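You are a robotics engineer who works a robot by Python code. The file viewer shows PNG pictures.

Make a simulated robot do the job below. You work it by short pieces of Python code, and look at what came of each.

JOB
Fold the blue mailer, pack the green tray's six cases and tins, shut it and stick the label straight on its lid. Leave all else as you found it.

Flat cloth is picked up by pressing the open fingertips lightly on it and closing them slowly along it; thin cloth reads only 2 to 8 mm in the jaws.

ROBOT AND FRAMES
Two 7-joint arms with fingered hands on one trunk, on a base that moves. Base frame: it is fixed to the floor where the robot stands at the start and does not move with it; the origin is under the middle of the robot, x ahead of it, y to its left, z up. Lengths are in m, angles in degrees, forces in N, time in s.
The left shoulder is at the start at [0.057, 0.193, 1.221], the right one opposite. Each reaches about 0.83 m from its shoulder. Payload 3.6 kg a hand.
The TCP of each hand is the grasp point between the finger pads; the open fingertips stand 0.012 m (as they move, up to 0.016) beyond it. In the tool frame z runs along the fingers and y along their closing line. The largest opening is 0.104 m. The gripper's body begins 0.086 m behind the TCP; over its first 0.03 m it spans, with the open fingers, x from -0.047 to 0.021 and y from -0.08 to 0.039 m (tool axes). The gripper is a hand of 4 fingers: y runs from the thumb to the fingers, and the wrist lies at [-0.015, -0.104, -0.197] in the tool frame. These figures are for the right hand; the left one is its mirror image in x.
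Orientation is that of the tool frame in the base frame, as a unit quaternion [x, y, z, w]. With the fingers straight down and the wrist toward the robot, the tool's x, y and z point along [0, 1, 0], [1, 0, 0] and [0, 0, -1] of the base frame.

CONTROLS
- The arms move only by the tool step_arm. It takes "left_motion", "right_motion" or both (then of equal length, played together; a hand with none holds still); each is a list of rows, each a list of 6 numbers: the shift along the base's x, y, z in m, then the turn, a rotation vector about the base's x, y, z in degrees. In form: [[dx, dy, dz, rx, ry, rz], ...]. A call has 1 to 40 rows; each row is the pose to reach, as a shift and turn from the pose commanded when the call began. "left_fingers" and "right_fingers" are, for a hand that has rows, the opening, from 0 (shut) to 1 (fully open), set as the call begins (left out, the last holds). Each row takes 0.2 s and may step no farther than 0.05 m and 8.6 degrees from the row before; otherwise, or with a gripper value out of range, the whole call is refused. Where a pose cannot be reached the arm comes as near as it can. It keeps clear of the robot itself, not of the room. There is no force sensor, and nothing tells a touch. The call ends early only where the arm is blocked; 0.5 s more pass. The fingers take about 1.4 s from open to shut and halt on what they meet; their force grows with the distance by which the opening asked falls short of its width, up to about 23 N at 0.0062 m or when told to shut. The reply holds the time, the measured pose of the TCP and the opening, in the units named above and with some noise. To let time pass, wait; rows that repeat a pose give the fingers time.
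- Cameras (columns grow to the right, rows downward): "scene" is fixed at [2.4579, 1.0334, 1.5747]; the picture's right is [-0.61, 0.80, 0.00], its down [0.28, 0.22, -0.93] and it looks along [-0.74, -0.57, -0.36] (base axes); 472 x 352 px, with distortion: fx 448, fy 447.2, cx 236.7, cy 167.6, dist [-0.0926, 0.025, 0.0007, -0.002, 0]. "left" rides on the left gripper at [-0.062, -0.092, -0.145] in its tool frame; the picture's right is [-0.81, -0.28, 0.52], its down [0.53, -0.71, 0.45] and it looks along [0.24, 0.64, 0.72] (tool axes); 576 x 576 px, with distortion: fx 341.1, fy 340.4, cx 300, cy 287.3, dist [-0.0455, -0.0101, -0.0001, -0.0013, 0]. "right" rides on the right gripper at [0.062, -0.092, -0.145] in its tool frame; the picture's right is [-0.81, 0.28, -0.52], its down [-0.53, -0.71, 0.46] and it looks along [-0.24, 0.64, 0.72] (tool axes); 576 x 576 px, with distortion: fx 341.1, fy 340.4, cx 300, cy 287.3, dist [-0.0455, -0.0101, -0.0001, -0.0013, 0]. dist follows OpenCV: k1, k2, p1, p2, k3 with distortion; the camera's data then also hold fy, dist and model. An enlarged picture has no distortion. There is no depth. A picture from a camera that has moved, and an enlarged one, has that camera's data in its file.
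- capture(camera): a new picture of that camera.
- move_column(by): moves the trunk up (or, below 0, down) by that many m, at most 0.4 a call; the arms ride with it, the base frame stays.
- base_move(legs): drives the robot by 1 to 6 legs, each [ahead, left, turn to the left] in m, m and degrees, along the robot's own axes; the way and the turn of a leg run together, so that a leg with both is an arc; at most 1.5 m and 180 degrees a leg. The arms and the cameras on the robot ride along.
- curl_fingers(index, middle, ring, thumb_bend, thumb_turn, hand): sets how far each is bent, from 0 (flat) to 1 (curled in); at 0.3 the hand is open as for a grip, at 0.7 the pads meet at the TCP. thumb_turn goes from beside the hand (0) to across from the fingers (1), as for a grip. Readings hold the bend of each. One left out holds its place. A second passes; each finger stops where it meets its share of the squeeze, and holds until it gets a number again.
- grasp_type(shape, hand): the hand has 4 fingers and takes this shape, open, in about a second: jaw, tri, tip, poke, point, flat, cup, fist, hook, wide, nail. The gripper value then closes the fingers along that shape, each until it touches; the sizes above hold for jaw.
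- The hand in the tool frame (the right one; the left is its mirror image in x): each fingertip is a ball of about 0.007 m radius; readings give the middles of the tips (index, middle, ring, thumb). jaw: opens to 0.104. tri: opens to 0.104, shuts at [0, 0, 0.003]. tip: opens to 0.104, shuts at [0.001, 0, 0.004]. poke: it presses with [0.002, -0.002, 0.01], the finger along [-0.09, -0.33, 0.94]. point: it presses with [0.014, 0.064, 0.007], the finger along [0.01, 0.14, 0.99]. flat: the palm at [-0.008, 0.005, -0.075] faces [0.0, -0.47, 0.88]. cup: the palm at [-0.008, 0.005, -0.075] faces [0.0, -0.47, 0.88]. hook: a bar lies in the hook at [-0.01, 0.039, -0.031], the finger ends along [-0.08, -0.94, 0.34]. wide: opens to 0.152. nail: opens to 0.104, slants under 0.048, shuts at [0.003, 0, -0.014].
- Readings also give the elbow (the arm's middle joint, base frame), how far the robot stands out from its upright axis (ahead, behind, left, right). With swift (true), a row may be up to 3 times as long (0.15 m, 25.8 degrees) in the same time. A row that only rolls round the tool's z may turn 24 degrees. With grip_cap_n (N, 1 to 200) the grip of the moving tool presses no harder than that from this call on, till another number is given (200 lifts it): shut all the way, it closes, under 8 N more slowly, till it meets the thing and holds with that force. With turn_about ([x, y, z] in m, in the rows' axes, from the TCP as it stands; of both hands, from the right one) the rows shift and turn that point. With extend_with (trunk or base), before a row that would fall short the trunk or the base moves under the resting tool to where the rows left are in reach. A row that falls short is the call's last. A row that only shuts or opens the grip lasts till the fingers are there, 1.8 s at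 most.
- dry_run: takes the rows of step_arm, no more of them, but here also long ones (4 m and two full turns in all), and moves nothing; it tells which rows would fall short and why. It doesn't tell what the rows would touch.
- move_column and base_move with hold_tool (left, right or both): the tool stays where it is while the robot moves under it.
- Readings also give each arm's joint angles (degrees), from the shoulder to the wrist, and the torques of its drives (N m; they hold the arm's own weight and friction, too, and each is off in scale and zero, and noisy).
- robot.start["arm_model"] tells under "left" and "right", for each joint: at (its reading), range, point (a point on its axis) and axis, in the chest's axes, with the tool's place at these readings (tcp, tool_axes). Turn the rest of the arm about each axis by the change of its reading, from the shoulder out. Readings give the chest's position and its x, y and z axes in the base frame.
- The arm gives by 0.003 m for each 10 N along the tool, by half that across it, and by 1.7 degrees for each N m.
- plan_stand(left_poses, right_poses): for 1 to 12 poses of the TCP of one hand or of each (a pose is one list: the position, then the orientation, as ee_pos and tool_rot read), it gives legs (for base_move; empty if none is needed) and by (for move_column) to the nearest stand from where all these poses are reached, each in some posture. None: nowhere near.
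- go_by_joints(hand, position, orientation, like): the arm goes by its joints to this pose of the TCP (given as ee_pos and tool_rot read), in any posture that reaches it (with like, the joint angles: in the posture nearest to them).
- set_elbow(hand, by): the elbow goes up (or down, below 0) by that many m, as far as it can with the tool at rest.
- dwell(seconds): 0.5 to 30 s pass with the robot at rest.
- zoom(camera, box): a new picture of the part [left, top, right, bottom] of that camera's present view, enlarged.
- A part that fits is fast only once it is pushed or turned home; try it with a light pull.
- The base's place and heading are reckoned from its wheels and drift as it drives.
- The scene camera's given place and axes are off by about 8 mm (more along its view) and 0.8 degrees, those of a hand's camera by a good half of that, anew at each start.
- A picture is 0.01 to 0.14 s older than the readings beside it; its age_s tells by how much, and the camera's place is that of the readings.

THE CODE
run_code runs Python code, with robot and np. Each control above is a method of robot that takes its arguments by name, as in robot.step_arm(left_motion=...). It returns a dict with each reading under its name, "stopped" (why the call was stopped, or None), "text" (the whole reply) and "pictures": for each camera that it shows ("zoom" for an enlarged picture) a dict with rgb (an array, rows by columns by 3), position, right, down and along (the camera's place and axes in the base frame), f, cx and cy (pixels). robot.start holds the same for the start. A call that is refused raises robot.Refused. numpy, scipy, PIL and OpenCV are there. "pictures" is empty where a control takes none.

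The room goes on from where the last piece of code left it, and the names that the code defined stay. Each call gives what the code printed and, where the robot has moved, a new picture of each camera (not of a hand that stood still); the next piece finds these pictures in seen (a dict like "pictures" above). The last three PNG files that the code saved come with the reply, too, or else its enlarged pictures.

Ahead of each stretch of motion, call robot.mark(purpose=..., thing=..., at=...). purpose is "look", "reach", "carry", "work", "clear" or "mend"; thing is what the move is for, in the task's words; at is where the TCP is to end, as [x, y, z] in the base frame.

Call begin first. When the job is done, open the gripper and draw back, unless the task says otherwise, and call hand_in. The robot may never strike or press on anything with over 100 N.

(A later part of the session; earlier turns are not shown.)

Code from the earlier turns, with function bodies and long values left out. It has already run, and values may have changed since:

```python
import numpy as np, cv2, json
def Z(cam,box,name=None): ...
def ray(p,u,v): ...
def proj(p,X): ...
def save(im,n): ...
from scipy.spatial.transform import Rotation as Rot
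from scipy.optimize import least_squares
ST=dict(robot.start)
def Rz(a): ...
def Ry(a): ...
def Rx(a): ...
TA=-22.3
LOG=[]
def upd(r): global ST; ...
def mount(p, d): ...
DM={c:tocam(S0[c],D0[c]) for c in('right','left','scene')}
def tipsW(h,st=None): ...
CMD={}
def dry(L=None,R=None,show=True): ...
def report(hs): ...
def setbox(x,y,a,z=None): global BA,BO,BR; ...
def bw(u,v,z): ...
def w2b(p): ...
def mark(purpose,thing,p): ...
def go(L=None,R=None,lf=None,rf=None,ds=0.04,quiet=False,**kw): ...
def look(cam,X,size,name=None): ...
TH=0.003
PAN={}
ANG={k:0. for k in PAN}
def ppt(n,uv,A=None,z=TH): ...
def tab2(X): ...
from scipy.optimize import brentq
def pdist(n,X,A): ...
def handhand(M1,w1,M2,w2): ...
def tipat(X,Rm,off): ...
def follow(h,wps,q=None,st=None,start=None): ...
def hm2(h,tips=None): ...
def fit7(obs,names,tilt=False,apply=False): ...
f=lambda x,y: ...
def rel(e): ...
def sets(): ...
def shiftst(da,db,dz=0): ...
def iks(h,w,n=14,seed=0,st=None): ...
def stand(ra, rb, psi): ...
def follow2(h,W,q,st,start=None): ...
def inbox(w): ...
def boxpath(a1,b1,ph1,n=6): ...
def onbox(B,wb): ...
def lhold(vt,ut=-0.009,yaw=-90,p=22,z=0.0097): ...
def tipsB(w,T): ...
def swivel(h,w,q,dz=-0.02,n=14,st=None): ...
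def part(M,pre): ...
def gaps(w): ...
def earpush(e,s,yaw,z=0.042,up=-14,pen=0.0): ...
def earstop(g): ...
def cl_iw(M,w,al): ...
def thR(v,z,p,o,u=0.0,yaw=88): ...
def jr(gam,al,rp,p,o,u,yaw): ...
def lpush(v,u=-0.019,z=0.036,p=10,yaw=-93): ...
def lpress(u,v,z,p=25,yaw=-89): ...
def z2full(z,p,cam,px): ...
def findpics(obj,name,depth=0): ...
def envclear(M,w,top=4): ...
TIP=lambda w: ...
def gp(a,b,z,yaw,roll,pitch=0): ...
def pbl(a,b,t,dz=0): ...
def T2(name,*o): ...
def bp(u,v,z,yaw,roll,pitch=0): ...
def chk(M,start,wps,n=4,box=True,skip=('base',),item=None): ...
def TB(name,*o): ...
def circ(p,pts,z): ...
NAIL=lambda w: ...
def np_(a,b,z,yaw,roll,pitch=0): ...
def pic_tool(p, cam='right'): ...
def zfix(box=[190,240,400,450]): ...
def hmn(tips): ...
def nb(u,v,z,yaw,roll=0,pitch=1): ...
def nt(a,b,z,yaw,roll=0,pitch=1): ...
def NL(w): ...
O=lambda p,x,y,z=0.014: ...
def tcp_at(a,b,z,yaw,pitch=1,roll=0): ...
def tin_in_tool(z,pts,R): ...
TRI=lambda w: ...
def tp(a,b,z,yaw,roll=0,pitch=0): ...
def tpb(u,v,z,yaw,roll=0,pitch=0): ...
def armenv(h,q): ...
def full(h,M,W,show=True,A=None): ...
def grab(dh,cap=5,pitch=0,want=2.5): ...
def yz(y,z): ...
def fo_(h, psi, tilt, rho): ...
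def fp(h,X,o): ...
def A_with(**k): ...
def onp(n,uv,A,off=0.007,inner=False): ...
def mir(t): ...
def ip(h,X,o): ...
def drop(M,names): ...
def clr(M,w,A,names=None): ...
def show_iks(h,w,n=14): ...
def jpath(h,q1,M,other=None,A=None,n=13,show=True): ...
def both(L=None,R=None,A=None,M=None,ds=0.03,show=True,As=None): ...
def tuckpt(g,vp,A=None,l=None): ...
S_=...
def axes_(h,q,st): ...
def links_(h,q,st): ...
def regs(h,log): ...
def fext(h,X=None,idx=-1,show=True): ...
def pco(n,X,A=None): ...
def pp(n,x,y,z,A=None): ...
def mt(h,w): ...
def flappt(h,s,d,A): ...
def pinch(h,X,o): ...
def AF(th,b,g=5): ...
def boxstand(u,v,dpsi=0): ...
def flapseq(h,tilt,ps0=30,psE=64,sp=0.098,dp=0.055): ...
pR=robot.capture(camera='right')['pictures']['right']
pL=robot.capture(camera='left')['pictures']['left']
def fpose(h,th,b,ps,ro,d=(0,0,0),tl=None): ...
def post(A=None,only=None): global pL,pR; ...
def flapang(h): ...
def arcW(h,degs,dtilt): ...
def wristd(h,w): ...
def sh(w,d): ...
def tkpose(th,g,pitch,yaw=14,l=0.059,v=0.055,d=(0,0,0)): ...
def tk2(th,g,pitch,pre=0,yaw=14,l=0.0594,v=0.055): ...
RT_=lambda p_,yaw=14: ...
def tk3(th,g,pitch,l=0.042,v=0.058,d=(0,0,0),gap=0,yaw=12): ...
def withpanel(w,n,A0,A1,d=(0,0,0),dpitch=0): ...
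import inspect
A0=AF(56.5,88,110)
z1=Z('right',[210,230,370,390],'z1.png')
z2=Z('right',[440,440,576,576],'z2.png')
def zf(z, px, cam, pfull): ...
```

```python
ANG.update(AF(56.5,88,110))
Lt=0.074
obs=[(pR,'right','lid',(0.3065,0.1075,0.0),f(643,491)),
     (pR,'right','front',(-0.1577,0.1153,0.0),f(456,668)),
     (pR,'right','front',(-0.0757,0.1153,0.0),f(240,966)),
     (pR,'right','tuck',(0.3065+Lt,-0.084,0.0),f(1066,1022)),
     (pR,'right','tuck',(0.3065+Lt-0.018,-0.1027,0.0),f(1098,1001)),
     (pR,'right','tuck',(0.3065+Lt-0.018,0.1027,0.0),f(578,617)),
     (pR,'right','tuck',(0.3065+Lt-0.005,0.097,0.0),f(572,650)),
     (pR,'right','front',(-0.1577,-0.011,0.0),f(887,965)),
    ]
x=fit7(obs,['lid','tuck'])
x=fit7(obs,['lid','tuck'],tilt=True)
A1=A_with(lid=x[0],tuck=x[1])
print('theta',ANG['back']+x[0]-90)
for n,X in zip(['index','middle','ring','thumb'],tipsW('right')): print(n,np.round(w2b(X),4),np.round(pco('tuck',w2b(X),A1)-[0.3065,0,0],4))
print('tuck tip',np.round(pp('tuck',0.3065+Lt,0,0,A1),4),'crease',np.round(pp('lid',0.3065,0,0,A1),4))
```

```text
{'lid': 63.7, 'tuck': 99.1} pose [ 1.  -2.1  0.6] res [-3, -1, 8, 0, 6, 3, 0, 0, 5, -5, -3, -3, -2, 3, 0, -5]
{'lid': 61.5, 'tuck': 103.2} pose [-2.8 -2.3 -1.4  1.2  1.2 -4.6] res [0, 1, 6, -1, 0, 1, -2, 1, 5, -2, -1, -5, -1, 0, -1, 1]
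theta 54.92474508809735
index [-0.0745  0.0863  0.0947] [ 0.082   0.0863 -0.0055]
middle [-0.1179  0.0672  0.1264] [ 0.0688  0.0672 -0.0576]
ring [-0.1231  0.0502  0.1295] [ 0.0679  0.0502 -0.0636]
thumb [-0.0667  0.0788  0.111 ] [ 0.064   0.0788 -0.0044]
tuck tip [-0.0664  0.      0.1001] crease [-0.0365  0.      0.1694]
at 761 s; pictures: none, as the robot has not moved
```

```python
print([k for k in LOG[-1].keys()])
seen_=set()
for l in LOG:
    for h in('left','right'):
        kb=[k for k in l if k.startswith(h) and 'bend' in k]
        if not kb or h+'_fingertips' not in l: continue
        b=np.array(l[kb[0]],float); t=np.array(l[h+'_fingertips'])[3]
        if b[4]<0.97:
            key=(h,round(b[3],2),round(b[4],2))
            if key not in seen_: seen_.add(key); print(key,np.round(t,4))
print(np.round(w2b(CMD['left'][0]),4)); print(np.round(BR.T@CMD['left'][1],3))
M=hm2('left'); X=w2b(M[1]@CMD['left'][1].T+CMD['left'][0])
for n,x_,r in zip(M[0],X,M[2]): print(n,np.round(x_,3),r, end=' | ')
```

```text
['stopped', 'text', 'time', 'left_ee_pos', 'left_tool_rot', 'left_opening', 'left_shape', 'left_bend', 'left_fingertips', 'left_joint angles', 'left_joint torques', 'left_elbow', 'right_ee_pos', 'right_tool_rot', 'right_opening', 'right_shape', 'right_bend', 'right_fingertips', 'right_joint angles', 'right_joint torques', 'right_elbow', "right joints allow a turn about the tool's z of", 'trunk travel left (down, up)', 'robot x, y, heading', 'stands out', 'chest position', 'chest axes']
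('left', np.float64(0.32), np.float64(0.14)) [-0.0493  0.0518 -0.0451]
('left', np.float64(0.7), np.float64(0.01)) [-0.04    0.0558 -0.0464]
('right', np.float64(0.32), np.float64(0.75)) [ 0.036  -0.0614 -0.0026]
('right', np.float64(0.72), np.float64(0.56)) [ 0.0577 -0.0063 -0.0107]
('right', np.float64(0.74), np.float64(0.07)) [ 0.0896  0.0162 -0.0588]
('left', np.float64(0.32), np.float64(0.0)) [-0.0411  0.0568 -0.0467]
('right', np.float64(0.78), np.float64(0.14)) [ 0.0897  0.0152 -0.0605]
('left', np.float64(0.7), np.float64(0.0)) [-0.0411  0.0568 -0.0467]
('right', np.float64(0.77), np.float64(0.08)) [ 0.0949  0.0118 -0.0626]
('right', np.float64(0.77), np.float64(0.09)) [ 0.0947  0.0136 -0.0664]
('right', np.float64(0.39), np.float64(0.07)) [ 0.0926  0.0132 -0.0608]
('right', np.float64(0.36), np.float64(0.06)) [ 0.0946  0.0109 -0.0622]
('right', np.float64(0.78), np.float64(0.11)) [ 0.0929  0.0142 -0.0624]
('left', np.float64(0.33), np.float64(0.06)) [-0.0417  0.0565 -0.047 ]
('left', np.float64(0.33), np.float64(0.14)) [-0.0402  0.0571 -0.0466]
('right', np.float64(0.0), np.float64(0.29)) [ 0.0875 -0.063  -0.0439]
('right', np.float64(0.17), np.float64(0.72)) [ 0.0389 -0.0742 -0.01  ]
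('right', np.float64(0.21), np.float64(0.95)) [ 0.0071 -0.0711 -0.0028]
('right', np.float64(0.32), np.float64(0.96)) [ 0.0088 -0.0619  0.0013]
('right', np.float64(0.25), np.float64(0.93)) [ 0.0131 -0.0648 -0.0007]
('right', np.float64(0.15), np.float64(0.89)) [ 0.0183 -0.0767 -0.007 ]
('right', np.float64(0.32), np.float64(0.92)) [ 0.0129 -0.0606  0.0004]
('right', np.float64(0.32), np.float64(0.93)) [ 0.0129 -0.0606  0.0004]
('left', np.float64(0.32), np.float64(0.88)) [-0.0103 -0.0511  0.004 ]
('right', np.float64(0.0), np.float64(0.31)) [ 0.0257  0.0383 -0.0253]
('right', np.float64(0.98), np.float64(0.87)) [ 0.0179  0.0297 -0.0274]
('right', np.float64(0.0), np.float64(0.83)) [ 0.0014 -0.0819 -0.0131]
('right', np.float64(0.33), np.float64(0.91)) [ 0.0212 -0.027   0.0055]
('right', np.float64(0.81), np.float64(0.9)) [ 0.0206 -0.015   0.0041]
('right', np.float64(1.0), np.float64(0.61)) [ 0.018   0.034  -0.0273]
('right', np.float64(0.98), np.float64(0.88)) [ 0.0168  0.0312 -0.0262]
('right', np.float64(1.0), np.float64(0.93)) [ 0.012   0.0008 -0.0384]
('right', np.float64(0.33), np.float64(0.14)) [ 0.0461  0.0542 -0.0453]
('right', np.float64(0.7), np.float64(0.0)) [ 0.0405  0.0566 -0.0464]
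('right', np.float64(0.34), np.float64(0.09)) [ 0.0405  0.0566 -0.0464]
('right', np.float64(0.34), np.float64(0.1)) [ 0.0405  0.0566 -0.0464]
('right', np.float64(0.34), np.float64(0.16)) [ 0.0405  0.0566 -0.0464]
('right', np.float64(0.34), np.float64(0.91)) [ 0.0089 -0.0523  0.0044]
('left', np.float64(0.36), np.float64(0.92)) [-0.0283 -0.049  -0.0006]
('left', np.float64(0.4), np.float64(0.57)) [-0.0645 -0.0447 -0.0152]
('left', np.float64(0.35), np.float64(0.19)) [-0.1027 -0.0224 -0.0668]
('left', np.float64(0.35), np.float64(0.11)) [-0.1054 -0.0163 -0.0783]
('left', np.float64(0.37), np.float64(0.08)) [-0.1055 -0.0141 -0.082 ]
[0.0424 0.0922 0.068 ]
[[-0.023  0.993 -0.116]
 [ 0.246 -0.107 -0.963]
 [-0.969 -0.051 -0.242]]
index0 [0.082 0.156 0.092] 0.0085 | index1 [0.09  0.149 0.09 ] 0.0085 | index2 [0.097 0.141 0.087] 0.0085 | index3 [0.102 0.132 0.085] 0.0085 | index4 [0.105 0.121 0.082] 0.0085 | index5 [0.106 0.111 0.079] 0.0085 | index6 [0.104 0.1   0.076] 0.0085 | index7 [0.101 0.09  0.074] 0.0085 | indexT [0.095 0.08  0.072] 0.007 | middle0 [0.081 0.161 0.073] 0.0085 | middle1 [0.091 0.155 0.071] 0.0085 | middle2 [0.1   0.148 0.069] 0.0085 | middle3 [0.106 0.138 0.067] 0.0085 | middle4 [0.11  0.128 0.064] 0.0085 | middle5 [0.112 0.117 0.061] 0.0085 | middle6 [0.111 0.105 0.058] 0.0085 | middle7 [0.107 0.095 0.055] 0.0085 | middleT [0.1   0.085 0.053] 0.007 | ring0 [0.081 0.166 0.055] 0.0085 | ring1 [0.091 0.16  0.053] 0.0085 | ring2 [0.099 0.153 0.052] 0.0085 | ring3 [0.105 0.145 0.05 ] 0.0085 | ring4 [0.11  0.135 0.047] 0.0085 | ring5 [0.111 0.124 0.045] 0.0085 | ring6 [0.111 0.113 0.042] 0.0085 | ring7 [0.107 0.103 0.04 ] 0.0085 | ringT [0.102 0.093 0.038] 0.007 | thumb0 [0.033 0.171 0.094] 0.0155 | thumb1 [0.035 0.167 0.108] 0.0155 | thumb2 [0.036 0.164 0.122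] 0.0155 | thumb3 [0.035 0.161 0.136] 0.012 | thumb4 [0.036 0.158 0.15 ] 0.0085 | thumb5 [0.037 0.154 0.163] 0.0095 | thumb6 [0.039 0.15  0.177] 0.0095 | thumbT [0.04  0.147 0.191] 0.007 | palm [0.072 0.166 0.094] 0.015 | palm [0.072 0.17  0.076] 0.015 | palm [0.071 0.175 0.056] 0.015 | palm [0.057 0.176 0.097] 0.015 | palm [0.057 0.18  0.079] 0.015 | palm [0.056 0.185 0.059] 0.015 | palm [0.042 0.186 0.1  ] 0.015 | palm [0.042 0.19  0.082] 0.015 | palm [0.041 0.195 0.062] 0.015 | palm [0.027 0.196 0.103] 0.015 | palm [0.027 0.2   0.085] 0.015 | palm [0.026 0.205 0.065] 0.015 | palm [0.012 0.206 0.106] 0.015 | palm [0.012 0.21  0.087] 0.015 | palm [0.012 0.215 0.068] 0.015 | ringw [0.    0.233 0.089] 0.04 | ringw [-0.018  0.263  0.097] 0.04 | wrist [-0.038  0.297  0.106] 0.055 | cam [-0.035  0.233  0.17 ] 0.018 | cam [-0.023  0.246  0.15 ] 0.012 |
at 761 s; pictures: none, as the robot has not moved
```

```python
ANG.update(AF(56,88,104))
def piv(w,X,axis,deg):
    D=Rot.from_rotvec(BR@np.array(axis,float)*np.radians(deg)).as_matrix(); C=bw(*X)
    return (C+D@(w[0]-C),D@w[1])
PV=(0.095,0.082,0.068)
TT={'now':(-0.1055,-0.0141,-0.082),'b0t.29':(-0.0875,-0.063,-0.0439),'b.1t.5':(-0.066,-0.069,-0.024),'b.17t.72':(-0.0389,-0.0742,-0.01),'b.21t.95':(-0.0071,-0.0711,-0.0028)}
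def thof(X):
    d=np.array([0.085-X[0],X[2]-0.082]); return 90-(np.degrees(np.arctan2(d[1],d[0]))-np.degrees(np.arcsin(0.010/np.linalg.norm(d))))
for dg in(20,30,40):
    w=piv(CMD['left'],PV,(1,0,0),dg)
    o=follow('left',[w])[-1]; print(dg,np.round(o[0]).astype(int),round(float(o[1]),2),round(float(o[2]),2),np.round(w2b(w[0]),3))
    for k,t in TT.items():
        X=w2b(w[0]+w[1]@np.array(t)); tips=np.array(ST['left_fingertips']); tips[3]=t; M=hm2('left',tips)
        A=AF(max(56,min(90,thof(X))),88,100)
        print('   ',k,np.round(X,3),round(thof(X),1),clr(drop(M,[n for n in M[0] if n in('thumbT','indexT','middleT','index7')]),w,A),handhand(M,w,hm2('right'),CMD['right']))
    dry(L=[w])
```

```text
20 [ 127   37 -124   85   23    6  141] 0.0 0.0 [0.042 0.092 0.072]
    now [0.04  0.101 0.206] 24.2 (9.5, 'back', 'index6') (101, 'ringw', 'index5')
    b0t.29 [-0.013  0.084  0.174] 51.2 (5.1, 'lid', 'thumb5') (60, 'thumbT', 'middle3')
    b.1t.5 [-0.022  0.08   0.145] 64.0 (-0.7, 'lid', 'thumb6') (41, 'thumbT', 'thumbT')
    b.17t.72 [-0.029  0.084  0.115] 78.5 (1.6, 'lid', 'thumb6') (23, 'thumbT', 'thumbT')
    b.21t.95 [-0.028  0.096  0.085] 93.6 (-1.6, 'lid', 'thumb6') (33, 'thumbT', 'indexT')
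every row is in reach
30 [ 139   30 -137   87   26    2  145] 0.0 0.0 [0.042 0.091 0.073]
    now [0.04  0.077 0.207] 24.0 (9.6, 'back', 'index6') (93, 'ringw', 'index5')
    b0t.29 [-0.013  0.065  0.172] 51.7 (3.7, 'lid', 'thumb3') (60, 'thumbT', 'middle3')
    b.1t.5 [-0.022  0.067  0.144] 64.6 (1.0, 'lid', 'thumb6') (42, 'thumbT', 'thumbT')
    b.17t.72 [-0.029  0.076  0.115] 78.6 (3.4, 'lid', 'thumb6') (22, 'thumbT', 'thumbT')
    b.21t.95 [-0.028  0.093  0.087] 92.5 (2.2, 'lid', 'thumb6') (32, 'thumbT', 'indexT')
every row is in reach
40 [ 143   26 -138   89   87   -9   84] 0.02 0.01 [0.042 0.09  0.075]
    now [0.04  0.053 0.204] 24.6 (9.9, 'back', 'index6') (85, 'ringw', 'index4')
    b0t.29 [-0.013  0.047  0.168] 53.2 (4.4, 'lid', 'thumb2') (61, 'thumbT', 'ring3')
    b.1t.5 [-0.022  0.054  0.14 ] 66.3 (2.6, 'lid', 'thumb6') (44, 'thumbT', 'thumbT')
    b.17t.72 [-0.029  0.068  0.113] 79.5 (4.9, 'lid', 'thumb6') (24, 'thumbT', 'thumbT')
    b.21t.95 [-0.028  0.089  0.089] 91.7 (5.2, 'lid', 'thumb6') (31, 'thumbT', 'thumbT')
every row is in reach
at 764 s; pictures: scene
```

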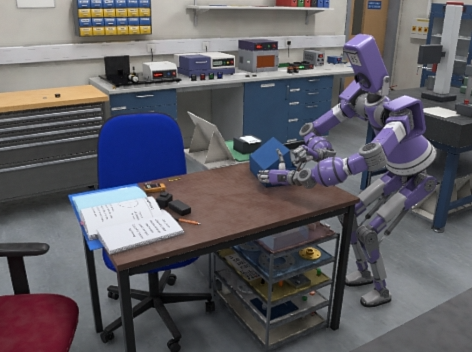

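```python
w0=CMD['left']; WL=[piv(w0,PV,(1,0,0),d) for d in(5.5,11,16.5,22)]
mark('work','lid of the mailer',WL[-1][0])
r=go(L=WL)
fext('right'); fext('left')
if not r.get('stopped'):
    r=upd(robot.curl_fingers(hand='left',thumb_bend=0.05,thumb_turn=0.42)); report(['left','right'])
    fext('right'); fext('left')
    print(np.round(w2b(tipsW('left')[3]),4))
post(); pS=look('scene',bw(0,0,0.08),110,'sc.png')
```

```text
left t 766.4 box [0.0408 0.0901 0.0714] err mm [-1.6 -1.4 -0.5] deg [0.2 0.1 0.1] open 0.1335 bend [0.31, 0.3, 0.3, 0.37, 0.08]
   q [129.4, 35.5, -126.5, 85.1, 22.3, 5.1, 143.5] tau [14.49, -0.38, 6.2, -1.16, 0.04, 0.31, -0.02]
   tips [[-0.0066, 0.0587, 0.0029], [0.0119, 0.0591, 0.0038], [0.028, 0.0605, -0.0006], [-0.1055, -0.0141, -0.082]]
right F (box axes) [ 1.3  0.1 -0.5] +- [0.6 0.4 0.2] misfit [-0.3 -2.4 -0.  -0.2  0.3 -1.2  0.5]
left F (box axes) [ 1.7 -2.9 -1.2] +- [0.6 0.6 0.4] misfit [-1.9  1.   2.1 -1.6 -1.8  0.2 -1.7]
left t 768.7 box [0.043  0.0903 0.0721] err mm [ 0.5 -1.1  0.2] deg [0.2 0.1 0.1] open 0.1455 bend [0.33, 0.3, 0.3, 0.0, 0.26]
   q [129.7, 35.3, -126.9, 84.8, 22.4, 5.5, 143.7] tau [13.51, -1.11, 6.53, 0.12, -0.22, 0.69, -0.12]
   tips [[-0.0069, 0.0546, 0.0037], [0.0119, 0.0591, 0.0038], [0.028, 0.0605, -0.0006], [-0.0932, -0.0656, -0.0575]]
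right t 768.7 box [-0.0661  0.0846  0.1023] err mm [ 0.8 -0.1 -0.5] deg [ 0.1 -0.2  0.1] open 0.0 bend [0.73, 0.94, 0.96, 0.71, 1.0]
   q [78.1, 31.9, -90.1, 119.1, -58.0, -74.9, 90.1] tau [11.66, 0.78, 5.44, 4.16, -0.91, -0.01, 0.03]
   tips [[0.0036, -0.0073, 0.0001], [-0.0086, -0.004, -0.0474], [-0.0252, -0.0074, -0.056], [-0.0062, 0.0018, -0.0001]]
right F (box axes) [ 1.7  0.8 -0.7] +- [0.6 0.4 0.2] misfit [-0.4 -2.6 -0.2 -0.6  0.  -1.1  0.1]
left F (box axes) [ 0.1 -4.2 -1.9] +- [0.6 0.6 0.4] misfit [-1.  -0.1 -0.4 -2.5  2.3  1.3  0.1]
[-0.0131  0.0862  0.1867]
at 769 s; pictures: scene, left, ovR.png, ovL.png, sc.png
```

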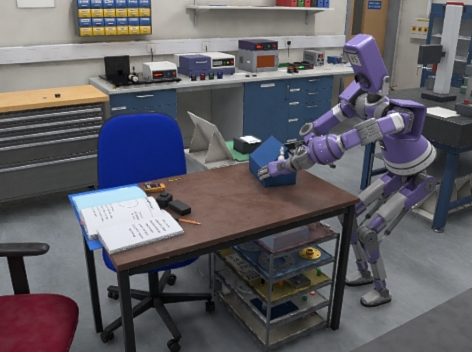

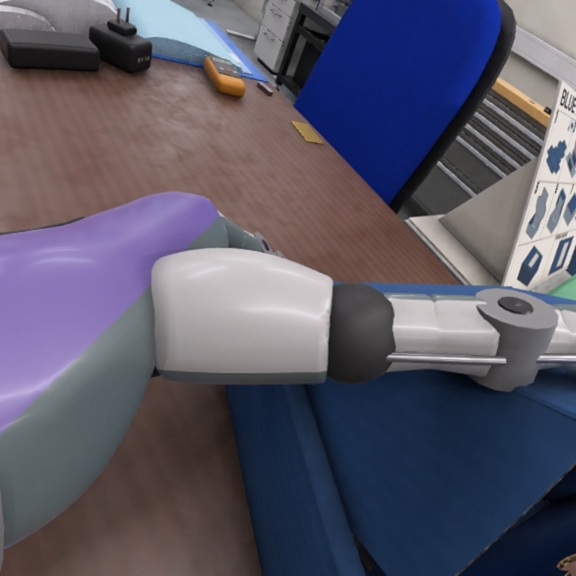

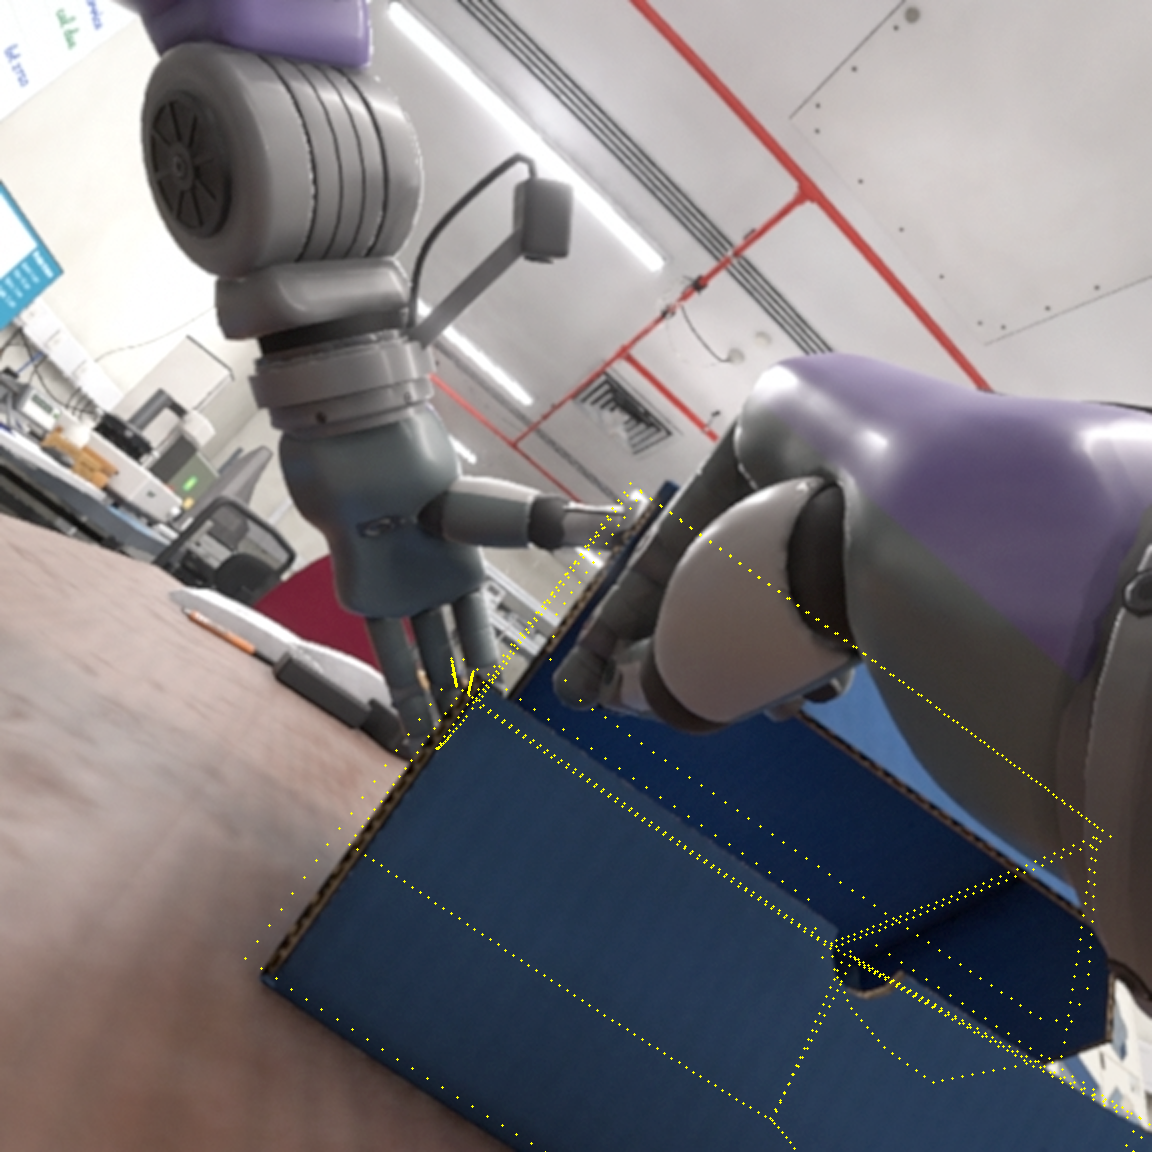

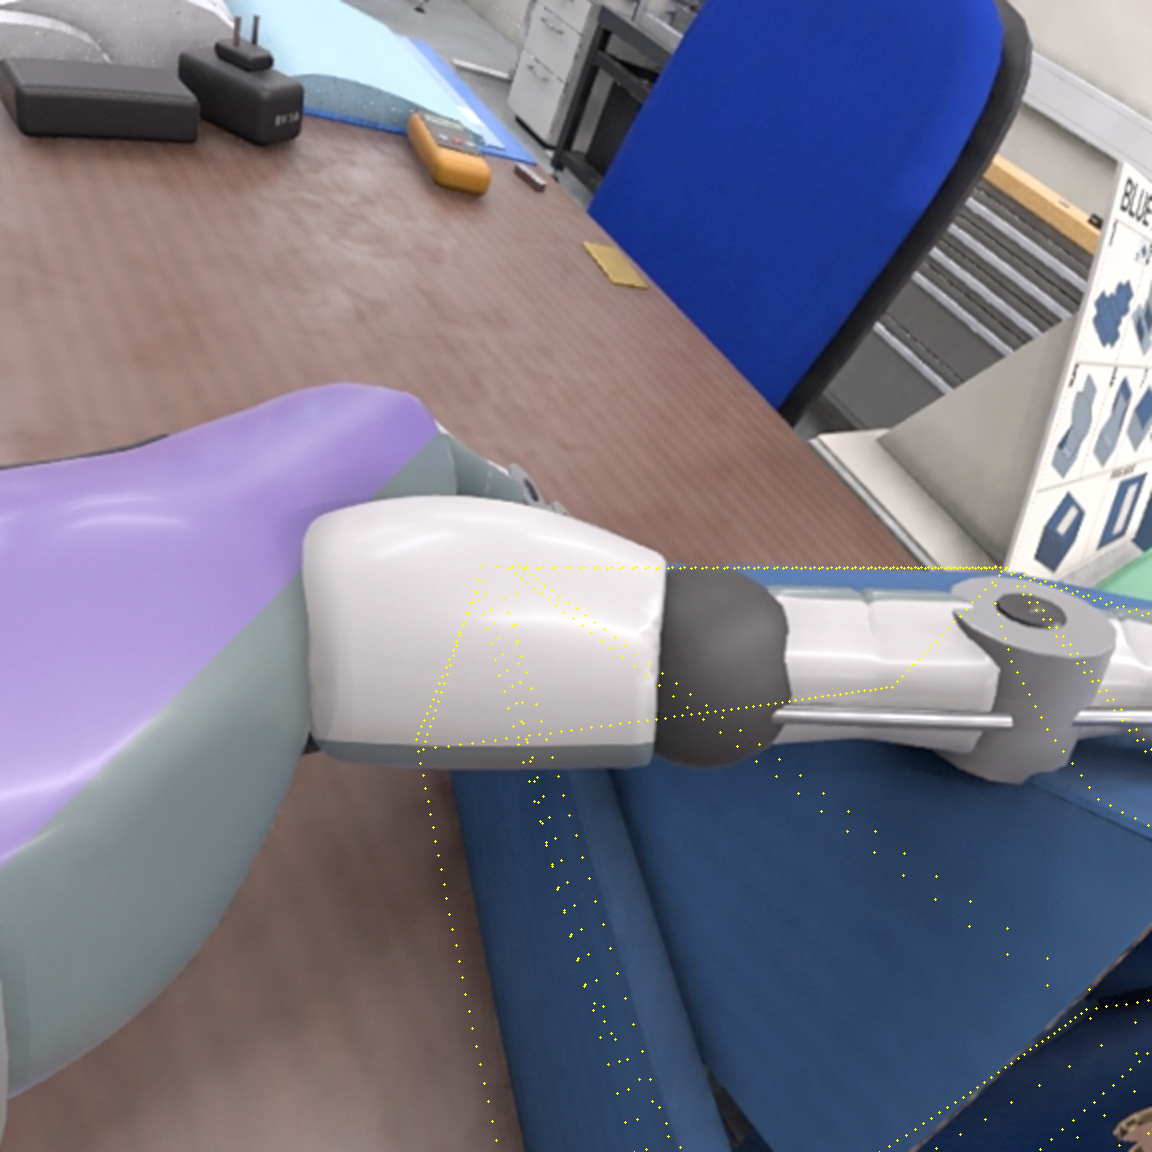

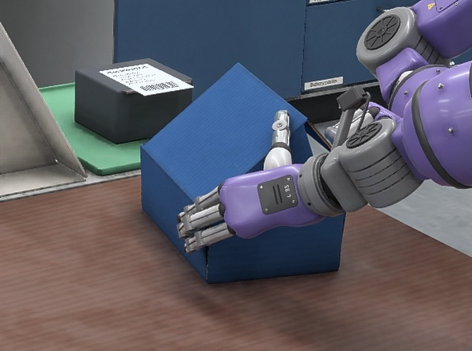

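```python
z1=Z('right',[210,220,390,400],'z1.png'); z2=Z('right',[376,340,576,540],'z2.png'); z3=Z('left',[376,376,576,576],'z3.png')
```

```text
at 769 s; pictures: z1.png, z2.png, z3.png
```

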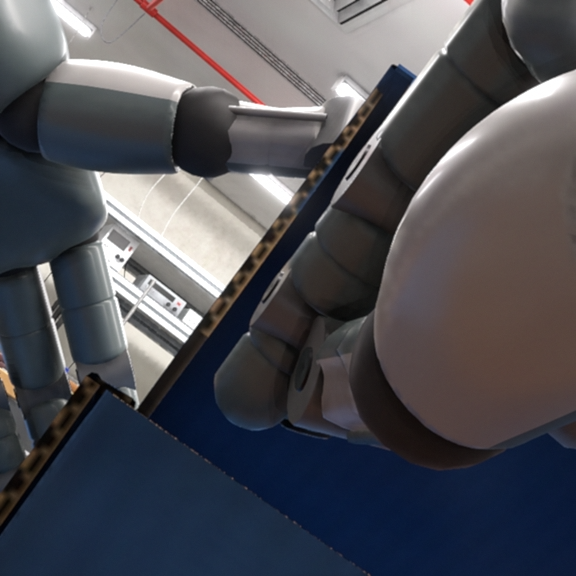

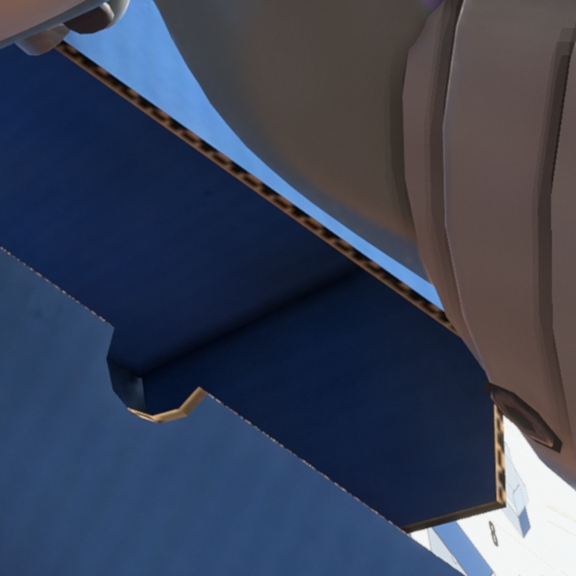

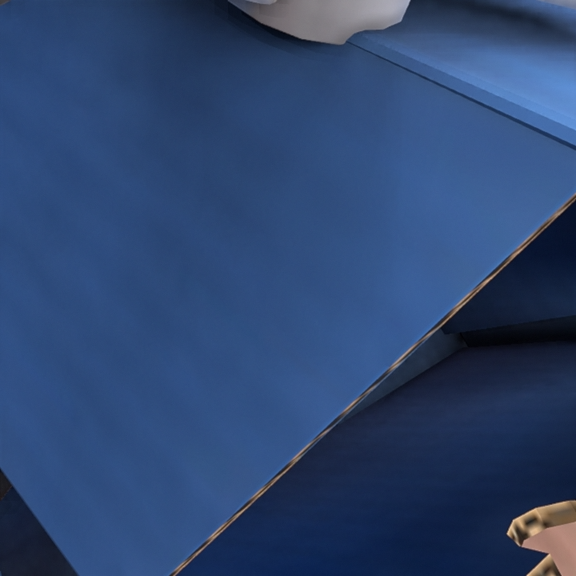

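```python
def fitL(obs,lines,names,apply=False,tilt=False):
    # obs: (pic,cam,panel,(x,y,z),px) ; lines: (pic,cam,panel,p0,p1,px)
    def AA(x):
        A=dict(ANG); A.update(dict(zip(names,x))); return A
    def pose_(x):
        t=x[len(names):]; R_=Rz(BA+t[2]); o=BO+BR@np.array([t[0],t[1],0])/1000
        if tilt: R_=R_@Ry(t[3])@Rx(t[4]); o=o+np.array([0,0,t[5]/1000])
        return R_,o
    def g(x):
        A=AA(x); R_,o=pose_(x); out=[]
        for p,c,n,uv,px in obs:
            X=R_@ppt(n,uv[:2],A,z=uv[2])[0]+o; oo,d=ray(mount(p,DM[c]),*px); e=X-oo; out+=list((e-d*(e@d)/(d@d))*1000)
        for p,c,n,p0,p1,px in lines:
            X0=R_@ppt(n,p0[:2],A,z=p0[2])[0]+o; X1=R_@ppt(n,p1[:2],A,z=p1[2])[0]+o; oo,d=ray(mount(p,DM[c]),*px)
            nn=np.cross(X1-X0,d); out.append((X0-oo)@nn/np.linalg.norm(nn)*1000)
        return np.array(out)
    s=least_squares(g,[ANG[n] for n in names]+[0]*(6 if tilt else 3),loss='soft_l1',f_scale=1.5)
    no=len(obs); print(dict(zip(names,np.round(s.x,1).tolist())),'pose',np.round(s.x[len(names):],1),'res mm',np.round(np.linalg.norm(s.fun[:3*no].reshape(-1,3),axis=1),1).tolist(),np.round(s.fun[3*no:],1).tolist())
    if apply:
        ANG.update(AA(s.x)); t=s.x[len(names):]; setbox(*bw(t[0]/1000,t[1]/1000,0)[:2],BA+t[2]); print('table',np.round(tab2(BO),4),round(BA-TA,1),'theta',round(ANG['back']+ANG['lid']-90,1))
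    return s.x
Lt=0.0755
obs=[(z1,'right','lid',(0.3065,0.1075,0.0),(393,66)),
     (z1,'right','front',(-0.1577,0.1153,0.0),(105,389)),
     (pR,'right','front',(-0.0757,0.1153,0.0),f(268,981)),
     (z2,'right','front',(-0.1577,0.0135,0.0),(113,328)),
     (z2,'right','front',(-0.1577,-0.0135,0.0),(202,390)),
     (z2,'right','dfR',(0.275,-0.1794,0.0015),(503,505)),
    ]
lines=[(z2,'right','tuck',(0.3065+Lt,0.08,0.0015),(0.3065+Lt,-0.08,0.0015),(62,46)),(z2,'right','tuck',(0.3065+Lt,0.08,0.0015),(0.3065+Lt,-0.08,0.0015),(455,328)),
       (pL,'left','lid',(0.157,0.1075,0),(0.3065,0.1075,0),f(1140,835)),
       (z3,'left','dfL',(0.275,0.1794,0.0015),(0.301,0.1075,0.0015),(180,568)),(z3,'left','dfL',(0.275,0.1794,0.0015),(0.301,0.1075,0.0015),(570,200))]
ANG['tuck']=70
x=fitL(obs,lines,['lid','tuck'])
x=fitL(obs[:5],lines[:2],['lid','tuck'])
x=fitL(obs,lines,['lid','tuck'],tilt=True)
```

```text
{'lid': 57.8, 'tuck': 86.2} pose [ -2.9 -10.2  -1.7] res mm [1.0, 1.8, 0.9, 2.9, 4.2, 0.4] [-0.4, 0.4, 0.9, 0.2, -0.8]
{'lid': 56.9, 'tuck': 87.7} pose [-0.5 -9.7 -1.1] res mm [1.1, 1.7, 1.3, 3.3, 3.2] [-0.2, 0.2]
{'lid': 57.2, 'tuck': 85.9} pose [ -1.2 -10.   -1.8  -0.9   0.2  -0.6] res mm [0.6, 0.5, 0.9, 2.0, 3.4, 0.7] [-0.3, 0.3, 1.3, 0.4, -1.0]
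at 769 s; pictures: none, as the robot has not moved
```

```python
x=fitL(obs,lines,['lid','tuck'],apply=True)
r=robot.capture(camera='left'); print([k for k in r.keys()]); print(r['text'][:1500])
```

```text
{'lid': 57.8, 'tuck': 86.2} pose [ -2.9 -10.2  -1.7] res mm [1.0, 1.8, 0.9, 2.9, 4.2, 0.4] [-0.4, 0.4, 0.9, 0.2, -0.8]
table [0.2092 0.2296 0.    ] -14.2 theta 51.2
['stopped', 'text', 'taken', 'pictures']
taken
at 769 s; pictures: none, as the robot has not moved
```

```python
def curM(h):
    M=hm2(h); p=np.array(ST[h+'_ee_pos']); R_=Rot.from_quat(ST[h+'_tool_rot']).as_matrix(); return M,(p,R_)
M,w=curM('right'); X=w2b(M[1]@w[1].T+w[0]); d=pdist('tuck',X,ANG)-M[2]
for n,x_,dd in zip(M[0],X,d):
    if n.startswith(('index','thumb')) or n.endswith(('T','4')): print(n,np.round(x_,3),np.round(pco('tuck',x_)-[0.3065,0,0],3),round(dd*1000,1))
M,w=curM('left'); X=w2b(M[1]@w[1].T+w[0]); d=np.minimum(pdist('lid',X,ANG),pdist('back',X,ANG))-M[2]
for n,x_,dd in zip(M[0],X,d):
    if n.startswith(('thumb')) or n.endswith(('T')): print(n,np.round(x_,3),np.round(pco('lid',x_)-[0.157,0,0],3),round(dd*1000,1))
def sideview(items,A=None,name='side.png',sc=2400,ctr=(-0.04,0.13),axes=(0,2)):
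    im=np.full((800,1000,3),255,np.uint8); P_=lambda x:(int(500+(x[axes[0]]-ctr[0])*sc),int(400-(x[axes[1]]-ctr[1])*sc))
    for A_ in (A if isinstance(A,list) else [A or ANG]):
        for n in PAN:
            Y=ppt(n,PAN[n]['poly'],A_,z=0.0)
            for a,b in zip(Y,np.roll(Y,-1,0)): cv2.line(im,P_(a),P_(b),(0,0,200),1,cv2.LINE_AA)
    for M,w,c in items:
        X=w2b(M[1]@w[1].T+w[0])
        for x_,r in zip(X,M[2]): cv2.circle(im,P_(x_),int(r*sc),c,1,cv2.LINE_AA)
    save(im,name)
sideview([(*curM('right'),(200,0,0)),(*curM('left'),(0,140,0))])
z4=Z('right',[260,290,400,390],'z4.png')
```

```text
index0 [-0.119  0.094  0.161] [ 0.07   0.094 -0.053] 44.0
index1 [-0.108  0.096  0.157] [ 0.066  0.096 -0.042] 34.0
index2 [-0.099  0.097  0.152] [ 0.063  0.097 -0.032] 23.3
index3 [-0.09   0.098  0.145] [ 0.062  0.098 -0.021] 12.2
index4 [-0.083  0.098  0.137] [ 0.063  0.098 -0.01 ] 1.2
index5 [-0.077  0.098  0.128] [0.066 0.098 0.001] -8.5
index6 [-0.073  0.098  0.117] [0.071 0.098 0.011] -0.4
index7 [-0.07   0.097  0.106] [0.077 0.097 0.02 ] 9.4
indexT [-0.07   0.095  0.095] [0.085 0.095 0.028] 20.6
middle4 [-0.079  0.084  0.147] [ 0.054  0.084 -0.014] 5.4
middleT [-0.108  0.076  0.12 ] [ 0.093  0.076 -0.017] 16.3
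ring4 [-0.081  0.065  0.141] [ 0.059  0.065 -0.012] 3.2
ringT [-0.113  0.058  0.122] [ 0.095  0.058 -0.022] 21.7
thumb0 [-0.147  0.082  0.12 ] [ 0.119  0.082 -0.046] 46.9
thumb1 [-0.137  0.082  0.111] [ 0.12   0.082 -0.032] 38.3
thumb2 [-0.126  0.082  0.103] [ 0.117  0.082 -0.019] 29.5
thumb3 [-0.116  0.082  0.096] [ 0.115  0.082 -0.006] 27.5
thumb4 [-0.102  0.083  0.094] [0.108 0.083 0.005] 23.1
thumb5 [-0.089  0.084  0.095] [0.098 0.084 0.014] 15.1
thumb6 [-0.076  0.085  0.098] [0.087 0.085 0.021] 11.7
thumbT [-0.064  0.087  0.104] [0.075 0.087 0.026] 15.9
indexT [0.097 0.092 0.071] [-0.017  0.092  0.003] 4.8
middleT [0.101 0.103 0.055] [-0.029  0.103  0.013] 10.2
ringT [0.102 0.116 0.045] [-0.037  0.116  0.02 ] 12.5
thumb0 [0.032 0.164 0.126] [0.069 0.164 0.001] 41.3
thumb1 [0.026 0.154 0.135] [ 0.079  0.154 -0.002] 31.5
thumb2 [0.02  0.145 0.143] [ 0.089  0.145 -0.005] 21.9
thumb3 [0.011 0.136 0.153] [ 0.102  0.136 -0.007] 16.9
thumb4 [0.005 0.126 0.161] [ 0.112  0.126 -0.01 ] 12.2
thumb5 [-0.001  0.116  0.17 ] [ 0.122  0.116 -0.013] 5.7
thumb6 [-0.007  0.106  0.178] [ 0.132  0.106 -0.016] 6.1
thumbT [-0.013  0.096  0.187] [ 0.142  0.096 -0.018] 11.5
at 769 s; pictures: side.png, z4.png
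```

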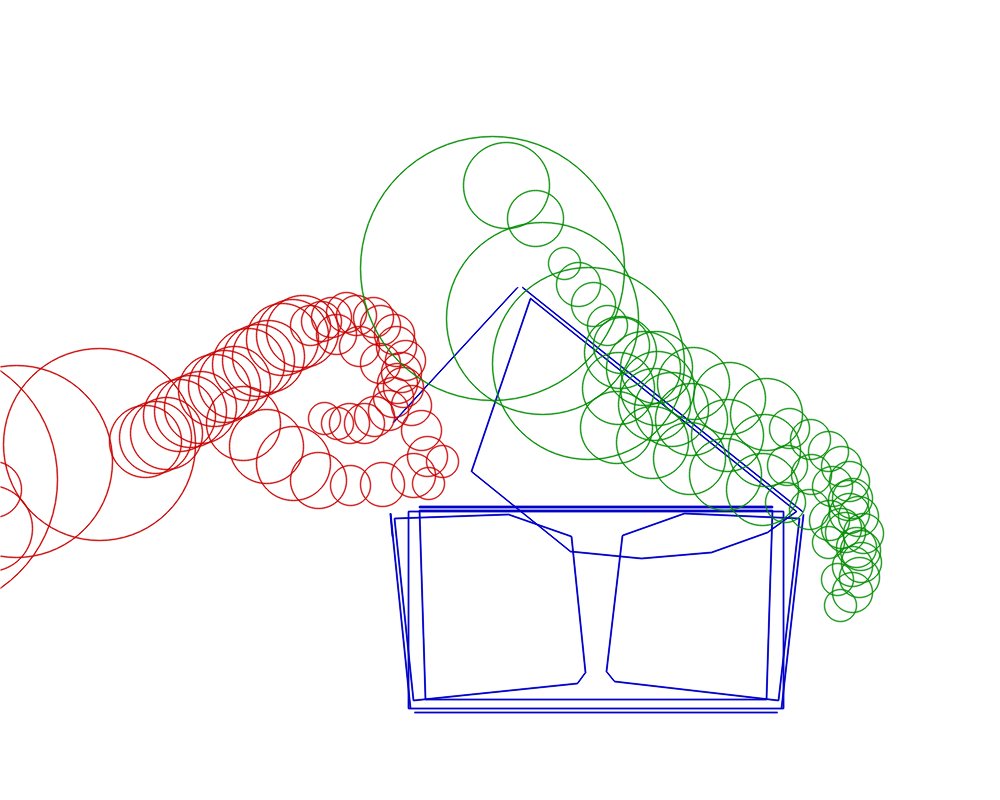

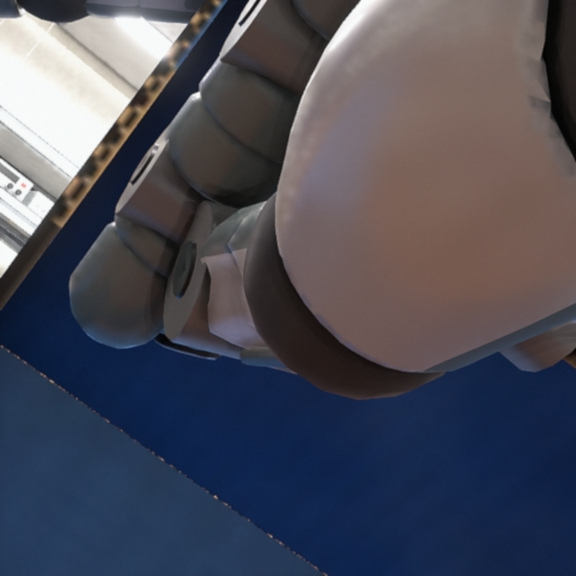

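```python
r=upd(robot.dwell(seconds=0.5)); report(['left','right']); fext('right'); fext('left',tipsW('left')[3])
z3=Z('left',[436,256,576,416],'z3.png'); z1=Z('right',[260,225,350,295],'z1.png')
```

```text
left t 769.9 box [0.0427 0.1016 0.0711] err mm [ 0.5 -1.3 -0.8] deg [ 0.1  0.5 -0.1] open 0.1365 bend [0.31, 0.3, 0.3, 0.17, 0.33]
   q [129.9, 35.2, -127.2, 84.9, 22.5, 5.6, 143.9] tau [14.31, -1.05, 5.75, -1.14, -0.25, 0.37, -0.21]
   tips [[-0.0064, 0.0574, 0.0036], [0.0119, 0.0591, 0.0038], [0.028, 0.0605, -0.0006], [-0.0889, -0.0609, -0.0438]]
right t 769.9 box [-0.0659  0.0929  0.1023] err mm [ 1.  -0.1 -0.5] deg [ 0.1 -0.1 -0.1] open 0.0 bend [0.75, 0.95, 0.99, 0.73, 1.0]
   q [78.1, 31.9, -90.1, 119.1, -58.0, -74.9, 90.0] tau [11.96, 0.47, 5.5, 4.19, -0.92, -0.11, 0.03]
   tips [[0.0042, -0.0118, -0.0025], [-0.0089, -0.0022, -0.0509], [-0.0254, -0.007, -0.0612], [-0.0067, 0.0065, -0.0031]]
right F (box axes) [ 1.6  0.6 -0.6] +- [0.6 0.4 0.2] misfit [-1.  -1.4 -0.  -0.7 -0.4 -0.4 -0.1]
left F (box axes) [-0.7 -3.4 -0.8] +- [0.3 0.6 0.2] misfit [-2.1  1.9  3.   1.   0.7 -0.6 -0.7]
at 770 s; pictures: scene, z3.png, z1.png
```

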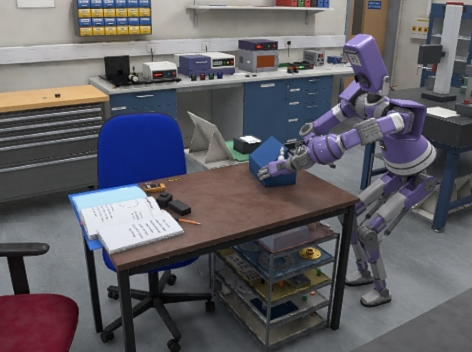

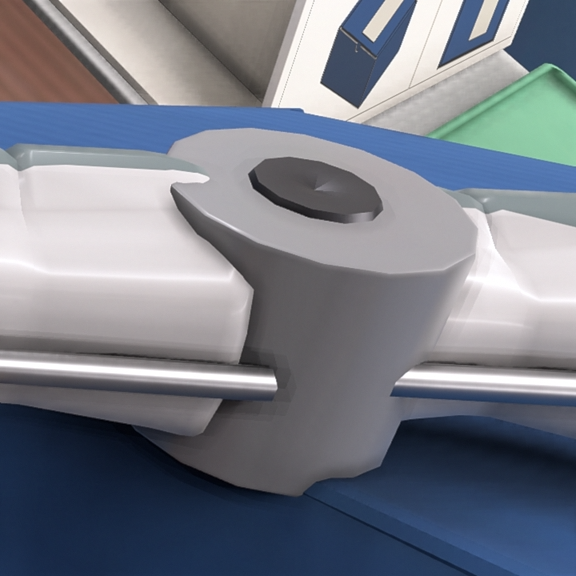

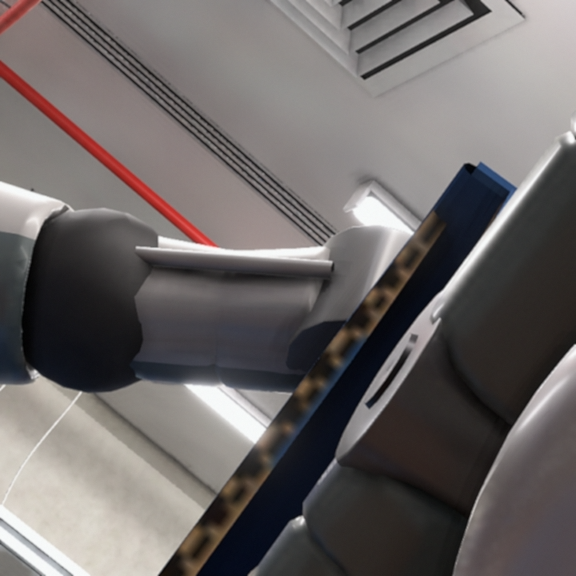

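```python
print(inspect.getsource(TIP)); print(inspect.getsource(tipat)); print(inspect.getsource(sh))
for w_ in(0.035,0.045,0.055): print(w_,np.round(np.array(TIP(w_)),4).tolist())
GW=0.045; TG=np.array(TIP(GW)); MG=mt('right',GW)
def Rp(pitch,psi=90): return fo_('right',psi,pitch,90)
def cgrip(th,ga,l,v,gap=0.0,psi=90):
    A=AF(th,88,ga); Xt=pp('tuck',0.3065+l,v,-0.007,A)
    def g(p):
        R_=BR.T@Rp(p,psi); P0=Xt-R_@TG[3]
        return max(pco('lid',P0+R_@TG[i],A)[2] for i in range(3))+0.007+gap
    p=brentq(g,5,120); R_=Rp(p,psi); w=(bw(*Xt)-R_@TG[3],R_)
    return w,p,A,[round(float(pco('lid',w2b(w[0]+R_@TG[i]),A)[0]-0.157),4) for i in range(3)]
q=None; prev=None
for th,ga,gap in((51,57,0.008),(51,70,0.006),(52,82,0.003),(54,93,0.001),(57,101,0),(62,101,0),(68,96,0)):
    w,p,A,ss=cgrip(th,ga,0.045,0.05,gap)
    print(th,ga,'pitch',round(p,1),np.round(w2b(w[0]),3),ss,'edge',np.round(pp('tuck',0.382,0,0,A)[[0,2]],4),clr(drop(MG,['indexT','middleT','ringT','thumbT']),w,A),clr(MG,w,A,['front']))
```

```text
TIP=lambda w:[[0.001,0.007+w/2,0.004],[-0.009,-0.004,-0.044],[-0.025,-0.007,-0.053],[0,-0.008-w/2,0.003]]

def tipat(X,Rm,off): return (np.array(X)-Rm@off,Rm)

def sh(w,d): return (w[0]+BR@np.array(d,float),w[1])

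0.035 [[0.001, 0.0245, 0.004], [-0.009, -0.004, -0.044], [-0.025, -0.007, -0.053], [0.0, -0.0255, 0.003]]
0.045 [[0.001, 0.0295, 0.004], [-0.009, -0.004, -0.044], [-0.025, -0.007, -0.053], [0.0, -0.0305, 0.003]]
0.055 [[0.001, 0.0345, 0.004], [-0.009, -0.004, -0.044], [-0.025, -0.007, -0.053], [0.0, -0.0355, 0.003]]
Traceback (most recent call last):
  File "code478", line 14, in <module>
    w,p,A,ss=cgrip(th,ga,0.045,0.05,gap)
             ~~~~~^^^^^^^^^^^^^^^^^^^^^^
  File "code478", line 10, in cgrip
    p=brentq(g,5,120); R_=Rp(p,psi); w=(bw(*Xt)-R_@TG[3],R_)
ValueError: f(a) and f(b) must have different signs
at 770 s; pictures: none, as the robot has not moved
```

```python
rowsJ=[]
for l in LOG:
    for h in('left','right'):
        if l.get(h+'_shape')=='jaw' and h+'_fingertips' in l:
            t=np.array(l[h+'_fingertips'],float); t=t if h=='right' else t*[-1,1,1]
            rowsJ.append((round(float(l[h+'_opening']),3),np.round(t,4).tolist()))
sn=set()
for o,t in sorted(rowsJ):
    k=round(o/0.006)
    if k not in sn: sn.add(k); print(o,t)
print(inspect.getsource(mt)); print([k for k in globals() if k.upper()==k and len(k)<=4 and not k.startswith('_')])
```

```text
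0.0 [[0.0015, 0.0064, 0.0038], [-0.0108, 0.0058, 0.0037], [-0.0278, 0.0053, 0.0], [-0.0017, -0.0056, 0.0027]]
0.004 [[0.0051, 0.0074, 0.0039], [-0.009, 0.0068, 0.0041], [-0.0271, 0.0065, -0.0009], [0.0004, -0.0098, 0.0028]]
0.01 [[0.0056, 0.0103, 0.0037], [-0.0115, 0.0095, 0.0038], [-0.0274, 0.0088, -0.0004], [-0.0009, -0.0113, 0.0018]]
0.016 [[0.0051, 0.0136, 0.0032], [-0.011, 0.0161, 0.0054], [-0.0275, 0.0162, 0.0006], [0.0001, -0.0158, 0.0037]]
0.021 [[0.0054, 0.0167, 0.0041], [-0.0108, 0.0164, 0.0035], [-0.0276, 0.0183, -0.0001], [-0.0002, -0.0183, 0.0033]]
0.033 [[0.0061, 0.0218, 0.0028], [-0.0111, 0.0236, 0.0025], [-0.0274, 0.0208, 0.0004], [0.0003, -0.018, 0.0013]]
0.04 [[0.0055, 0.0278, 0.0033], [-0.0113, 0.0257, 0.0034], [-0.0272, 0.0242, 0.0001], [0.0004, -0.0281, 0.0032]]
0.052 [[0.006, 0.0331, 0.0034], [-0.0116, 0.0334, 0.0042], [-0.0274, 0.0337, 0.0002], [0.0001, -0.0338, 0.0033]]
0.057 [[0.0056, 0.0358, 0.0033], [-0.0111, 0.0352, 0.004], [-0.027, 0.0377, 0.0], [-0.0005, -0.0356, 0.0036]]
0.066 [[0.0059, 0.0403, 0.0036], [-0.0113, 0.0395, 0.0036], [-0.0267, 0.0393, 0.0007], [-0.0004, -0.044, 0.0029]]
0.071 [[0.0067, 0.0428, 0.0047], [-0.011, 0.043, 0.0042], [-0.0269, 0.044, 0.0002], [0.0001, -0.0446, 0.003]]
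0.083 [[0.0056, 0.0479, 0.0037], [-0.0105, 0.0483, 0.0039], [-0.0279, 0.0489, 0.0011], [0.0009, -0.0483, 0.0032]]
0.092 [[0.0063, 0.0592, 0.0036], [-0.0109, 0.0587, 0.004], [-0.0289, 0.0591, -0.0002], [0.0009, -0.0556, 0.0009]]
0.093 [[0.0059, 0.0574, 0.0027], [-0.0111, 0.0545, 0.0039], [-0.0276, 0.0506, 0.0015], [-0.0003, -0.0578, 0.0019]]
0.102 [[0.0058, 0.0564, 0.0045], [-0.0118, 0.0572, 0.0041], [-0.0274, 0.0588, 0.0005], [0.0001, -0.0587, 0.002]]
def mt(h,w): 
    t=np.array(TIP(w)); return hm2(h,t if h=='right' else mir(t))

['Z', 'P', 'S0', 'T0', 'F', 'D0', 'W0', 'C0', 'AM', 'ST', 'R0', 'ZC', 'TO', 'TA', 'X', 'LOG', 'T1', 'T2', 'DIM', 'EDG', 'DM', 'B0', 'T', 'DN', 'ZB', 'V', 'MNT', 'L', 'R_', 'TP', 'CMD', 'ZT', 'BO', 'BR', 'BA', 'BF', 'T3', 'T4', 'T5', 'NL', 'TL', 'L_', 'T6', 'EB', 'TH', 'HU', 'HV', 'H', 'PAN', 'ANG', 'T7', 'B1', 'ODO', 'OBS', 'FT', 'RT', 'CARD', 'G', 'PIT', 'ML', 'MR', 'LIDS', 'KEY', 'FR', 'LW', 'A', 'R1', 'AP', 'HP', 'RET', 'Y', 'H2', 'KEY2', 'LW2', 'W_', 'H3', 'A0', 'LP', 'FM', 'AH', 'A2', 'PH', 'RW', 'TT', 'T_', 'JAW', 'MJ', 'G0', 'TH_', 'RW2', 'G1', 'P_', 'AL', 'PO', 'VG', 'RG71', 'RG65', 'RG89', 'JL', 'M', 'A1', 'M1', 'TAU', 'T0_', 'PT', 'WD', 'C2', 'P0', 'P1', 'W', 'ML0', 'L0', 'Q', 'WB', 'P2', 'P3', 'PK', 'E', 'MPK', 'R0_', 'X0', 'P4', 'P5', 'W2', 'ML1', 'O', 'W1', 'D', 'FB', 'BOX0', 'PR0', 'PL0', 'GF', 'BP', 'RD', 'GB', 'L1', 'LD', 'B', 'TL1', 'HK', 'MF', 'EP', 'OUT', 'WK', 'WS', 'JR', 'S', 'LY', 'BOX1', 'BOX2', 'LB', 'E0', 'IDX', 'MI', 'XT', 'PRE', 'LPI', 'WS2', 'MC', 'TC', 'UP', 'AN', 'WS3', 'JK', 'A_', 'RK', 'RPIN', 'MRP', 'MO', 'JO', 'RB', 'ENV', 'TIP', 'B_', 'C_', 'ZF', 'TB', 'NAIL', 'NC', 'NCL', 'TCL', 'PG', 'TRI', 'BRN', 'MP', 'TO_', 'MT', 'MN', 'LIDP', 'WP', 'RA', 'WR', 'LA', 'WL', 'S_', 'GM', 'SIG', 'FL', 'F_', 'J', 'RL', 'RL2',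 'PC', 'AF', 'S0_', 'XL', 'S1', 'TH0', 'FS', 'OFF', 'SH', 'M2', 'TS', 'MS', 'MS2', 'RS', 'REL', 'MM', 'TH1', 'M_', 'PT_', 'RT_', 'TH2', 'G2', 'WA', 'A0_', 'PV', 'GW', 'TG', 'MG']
at 770 s; pictures: none, as the robot has not moved
```

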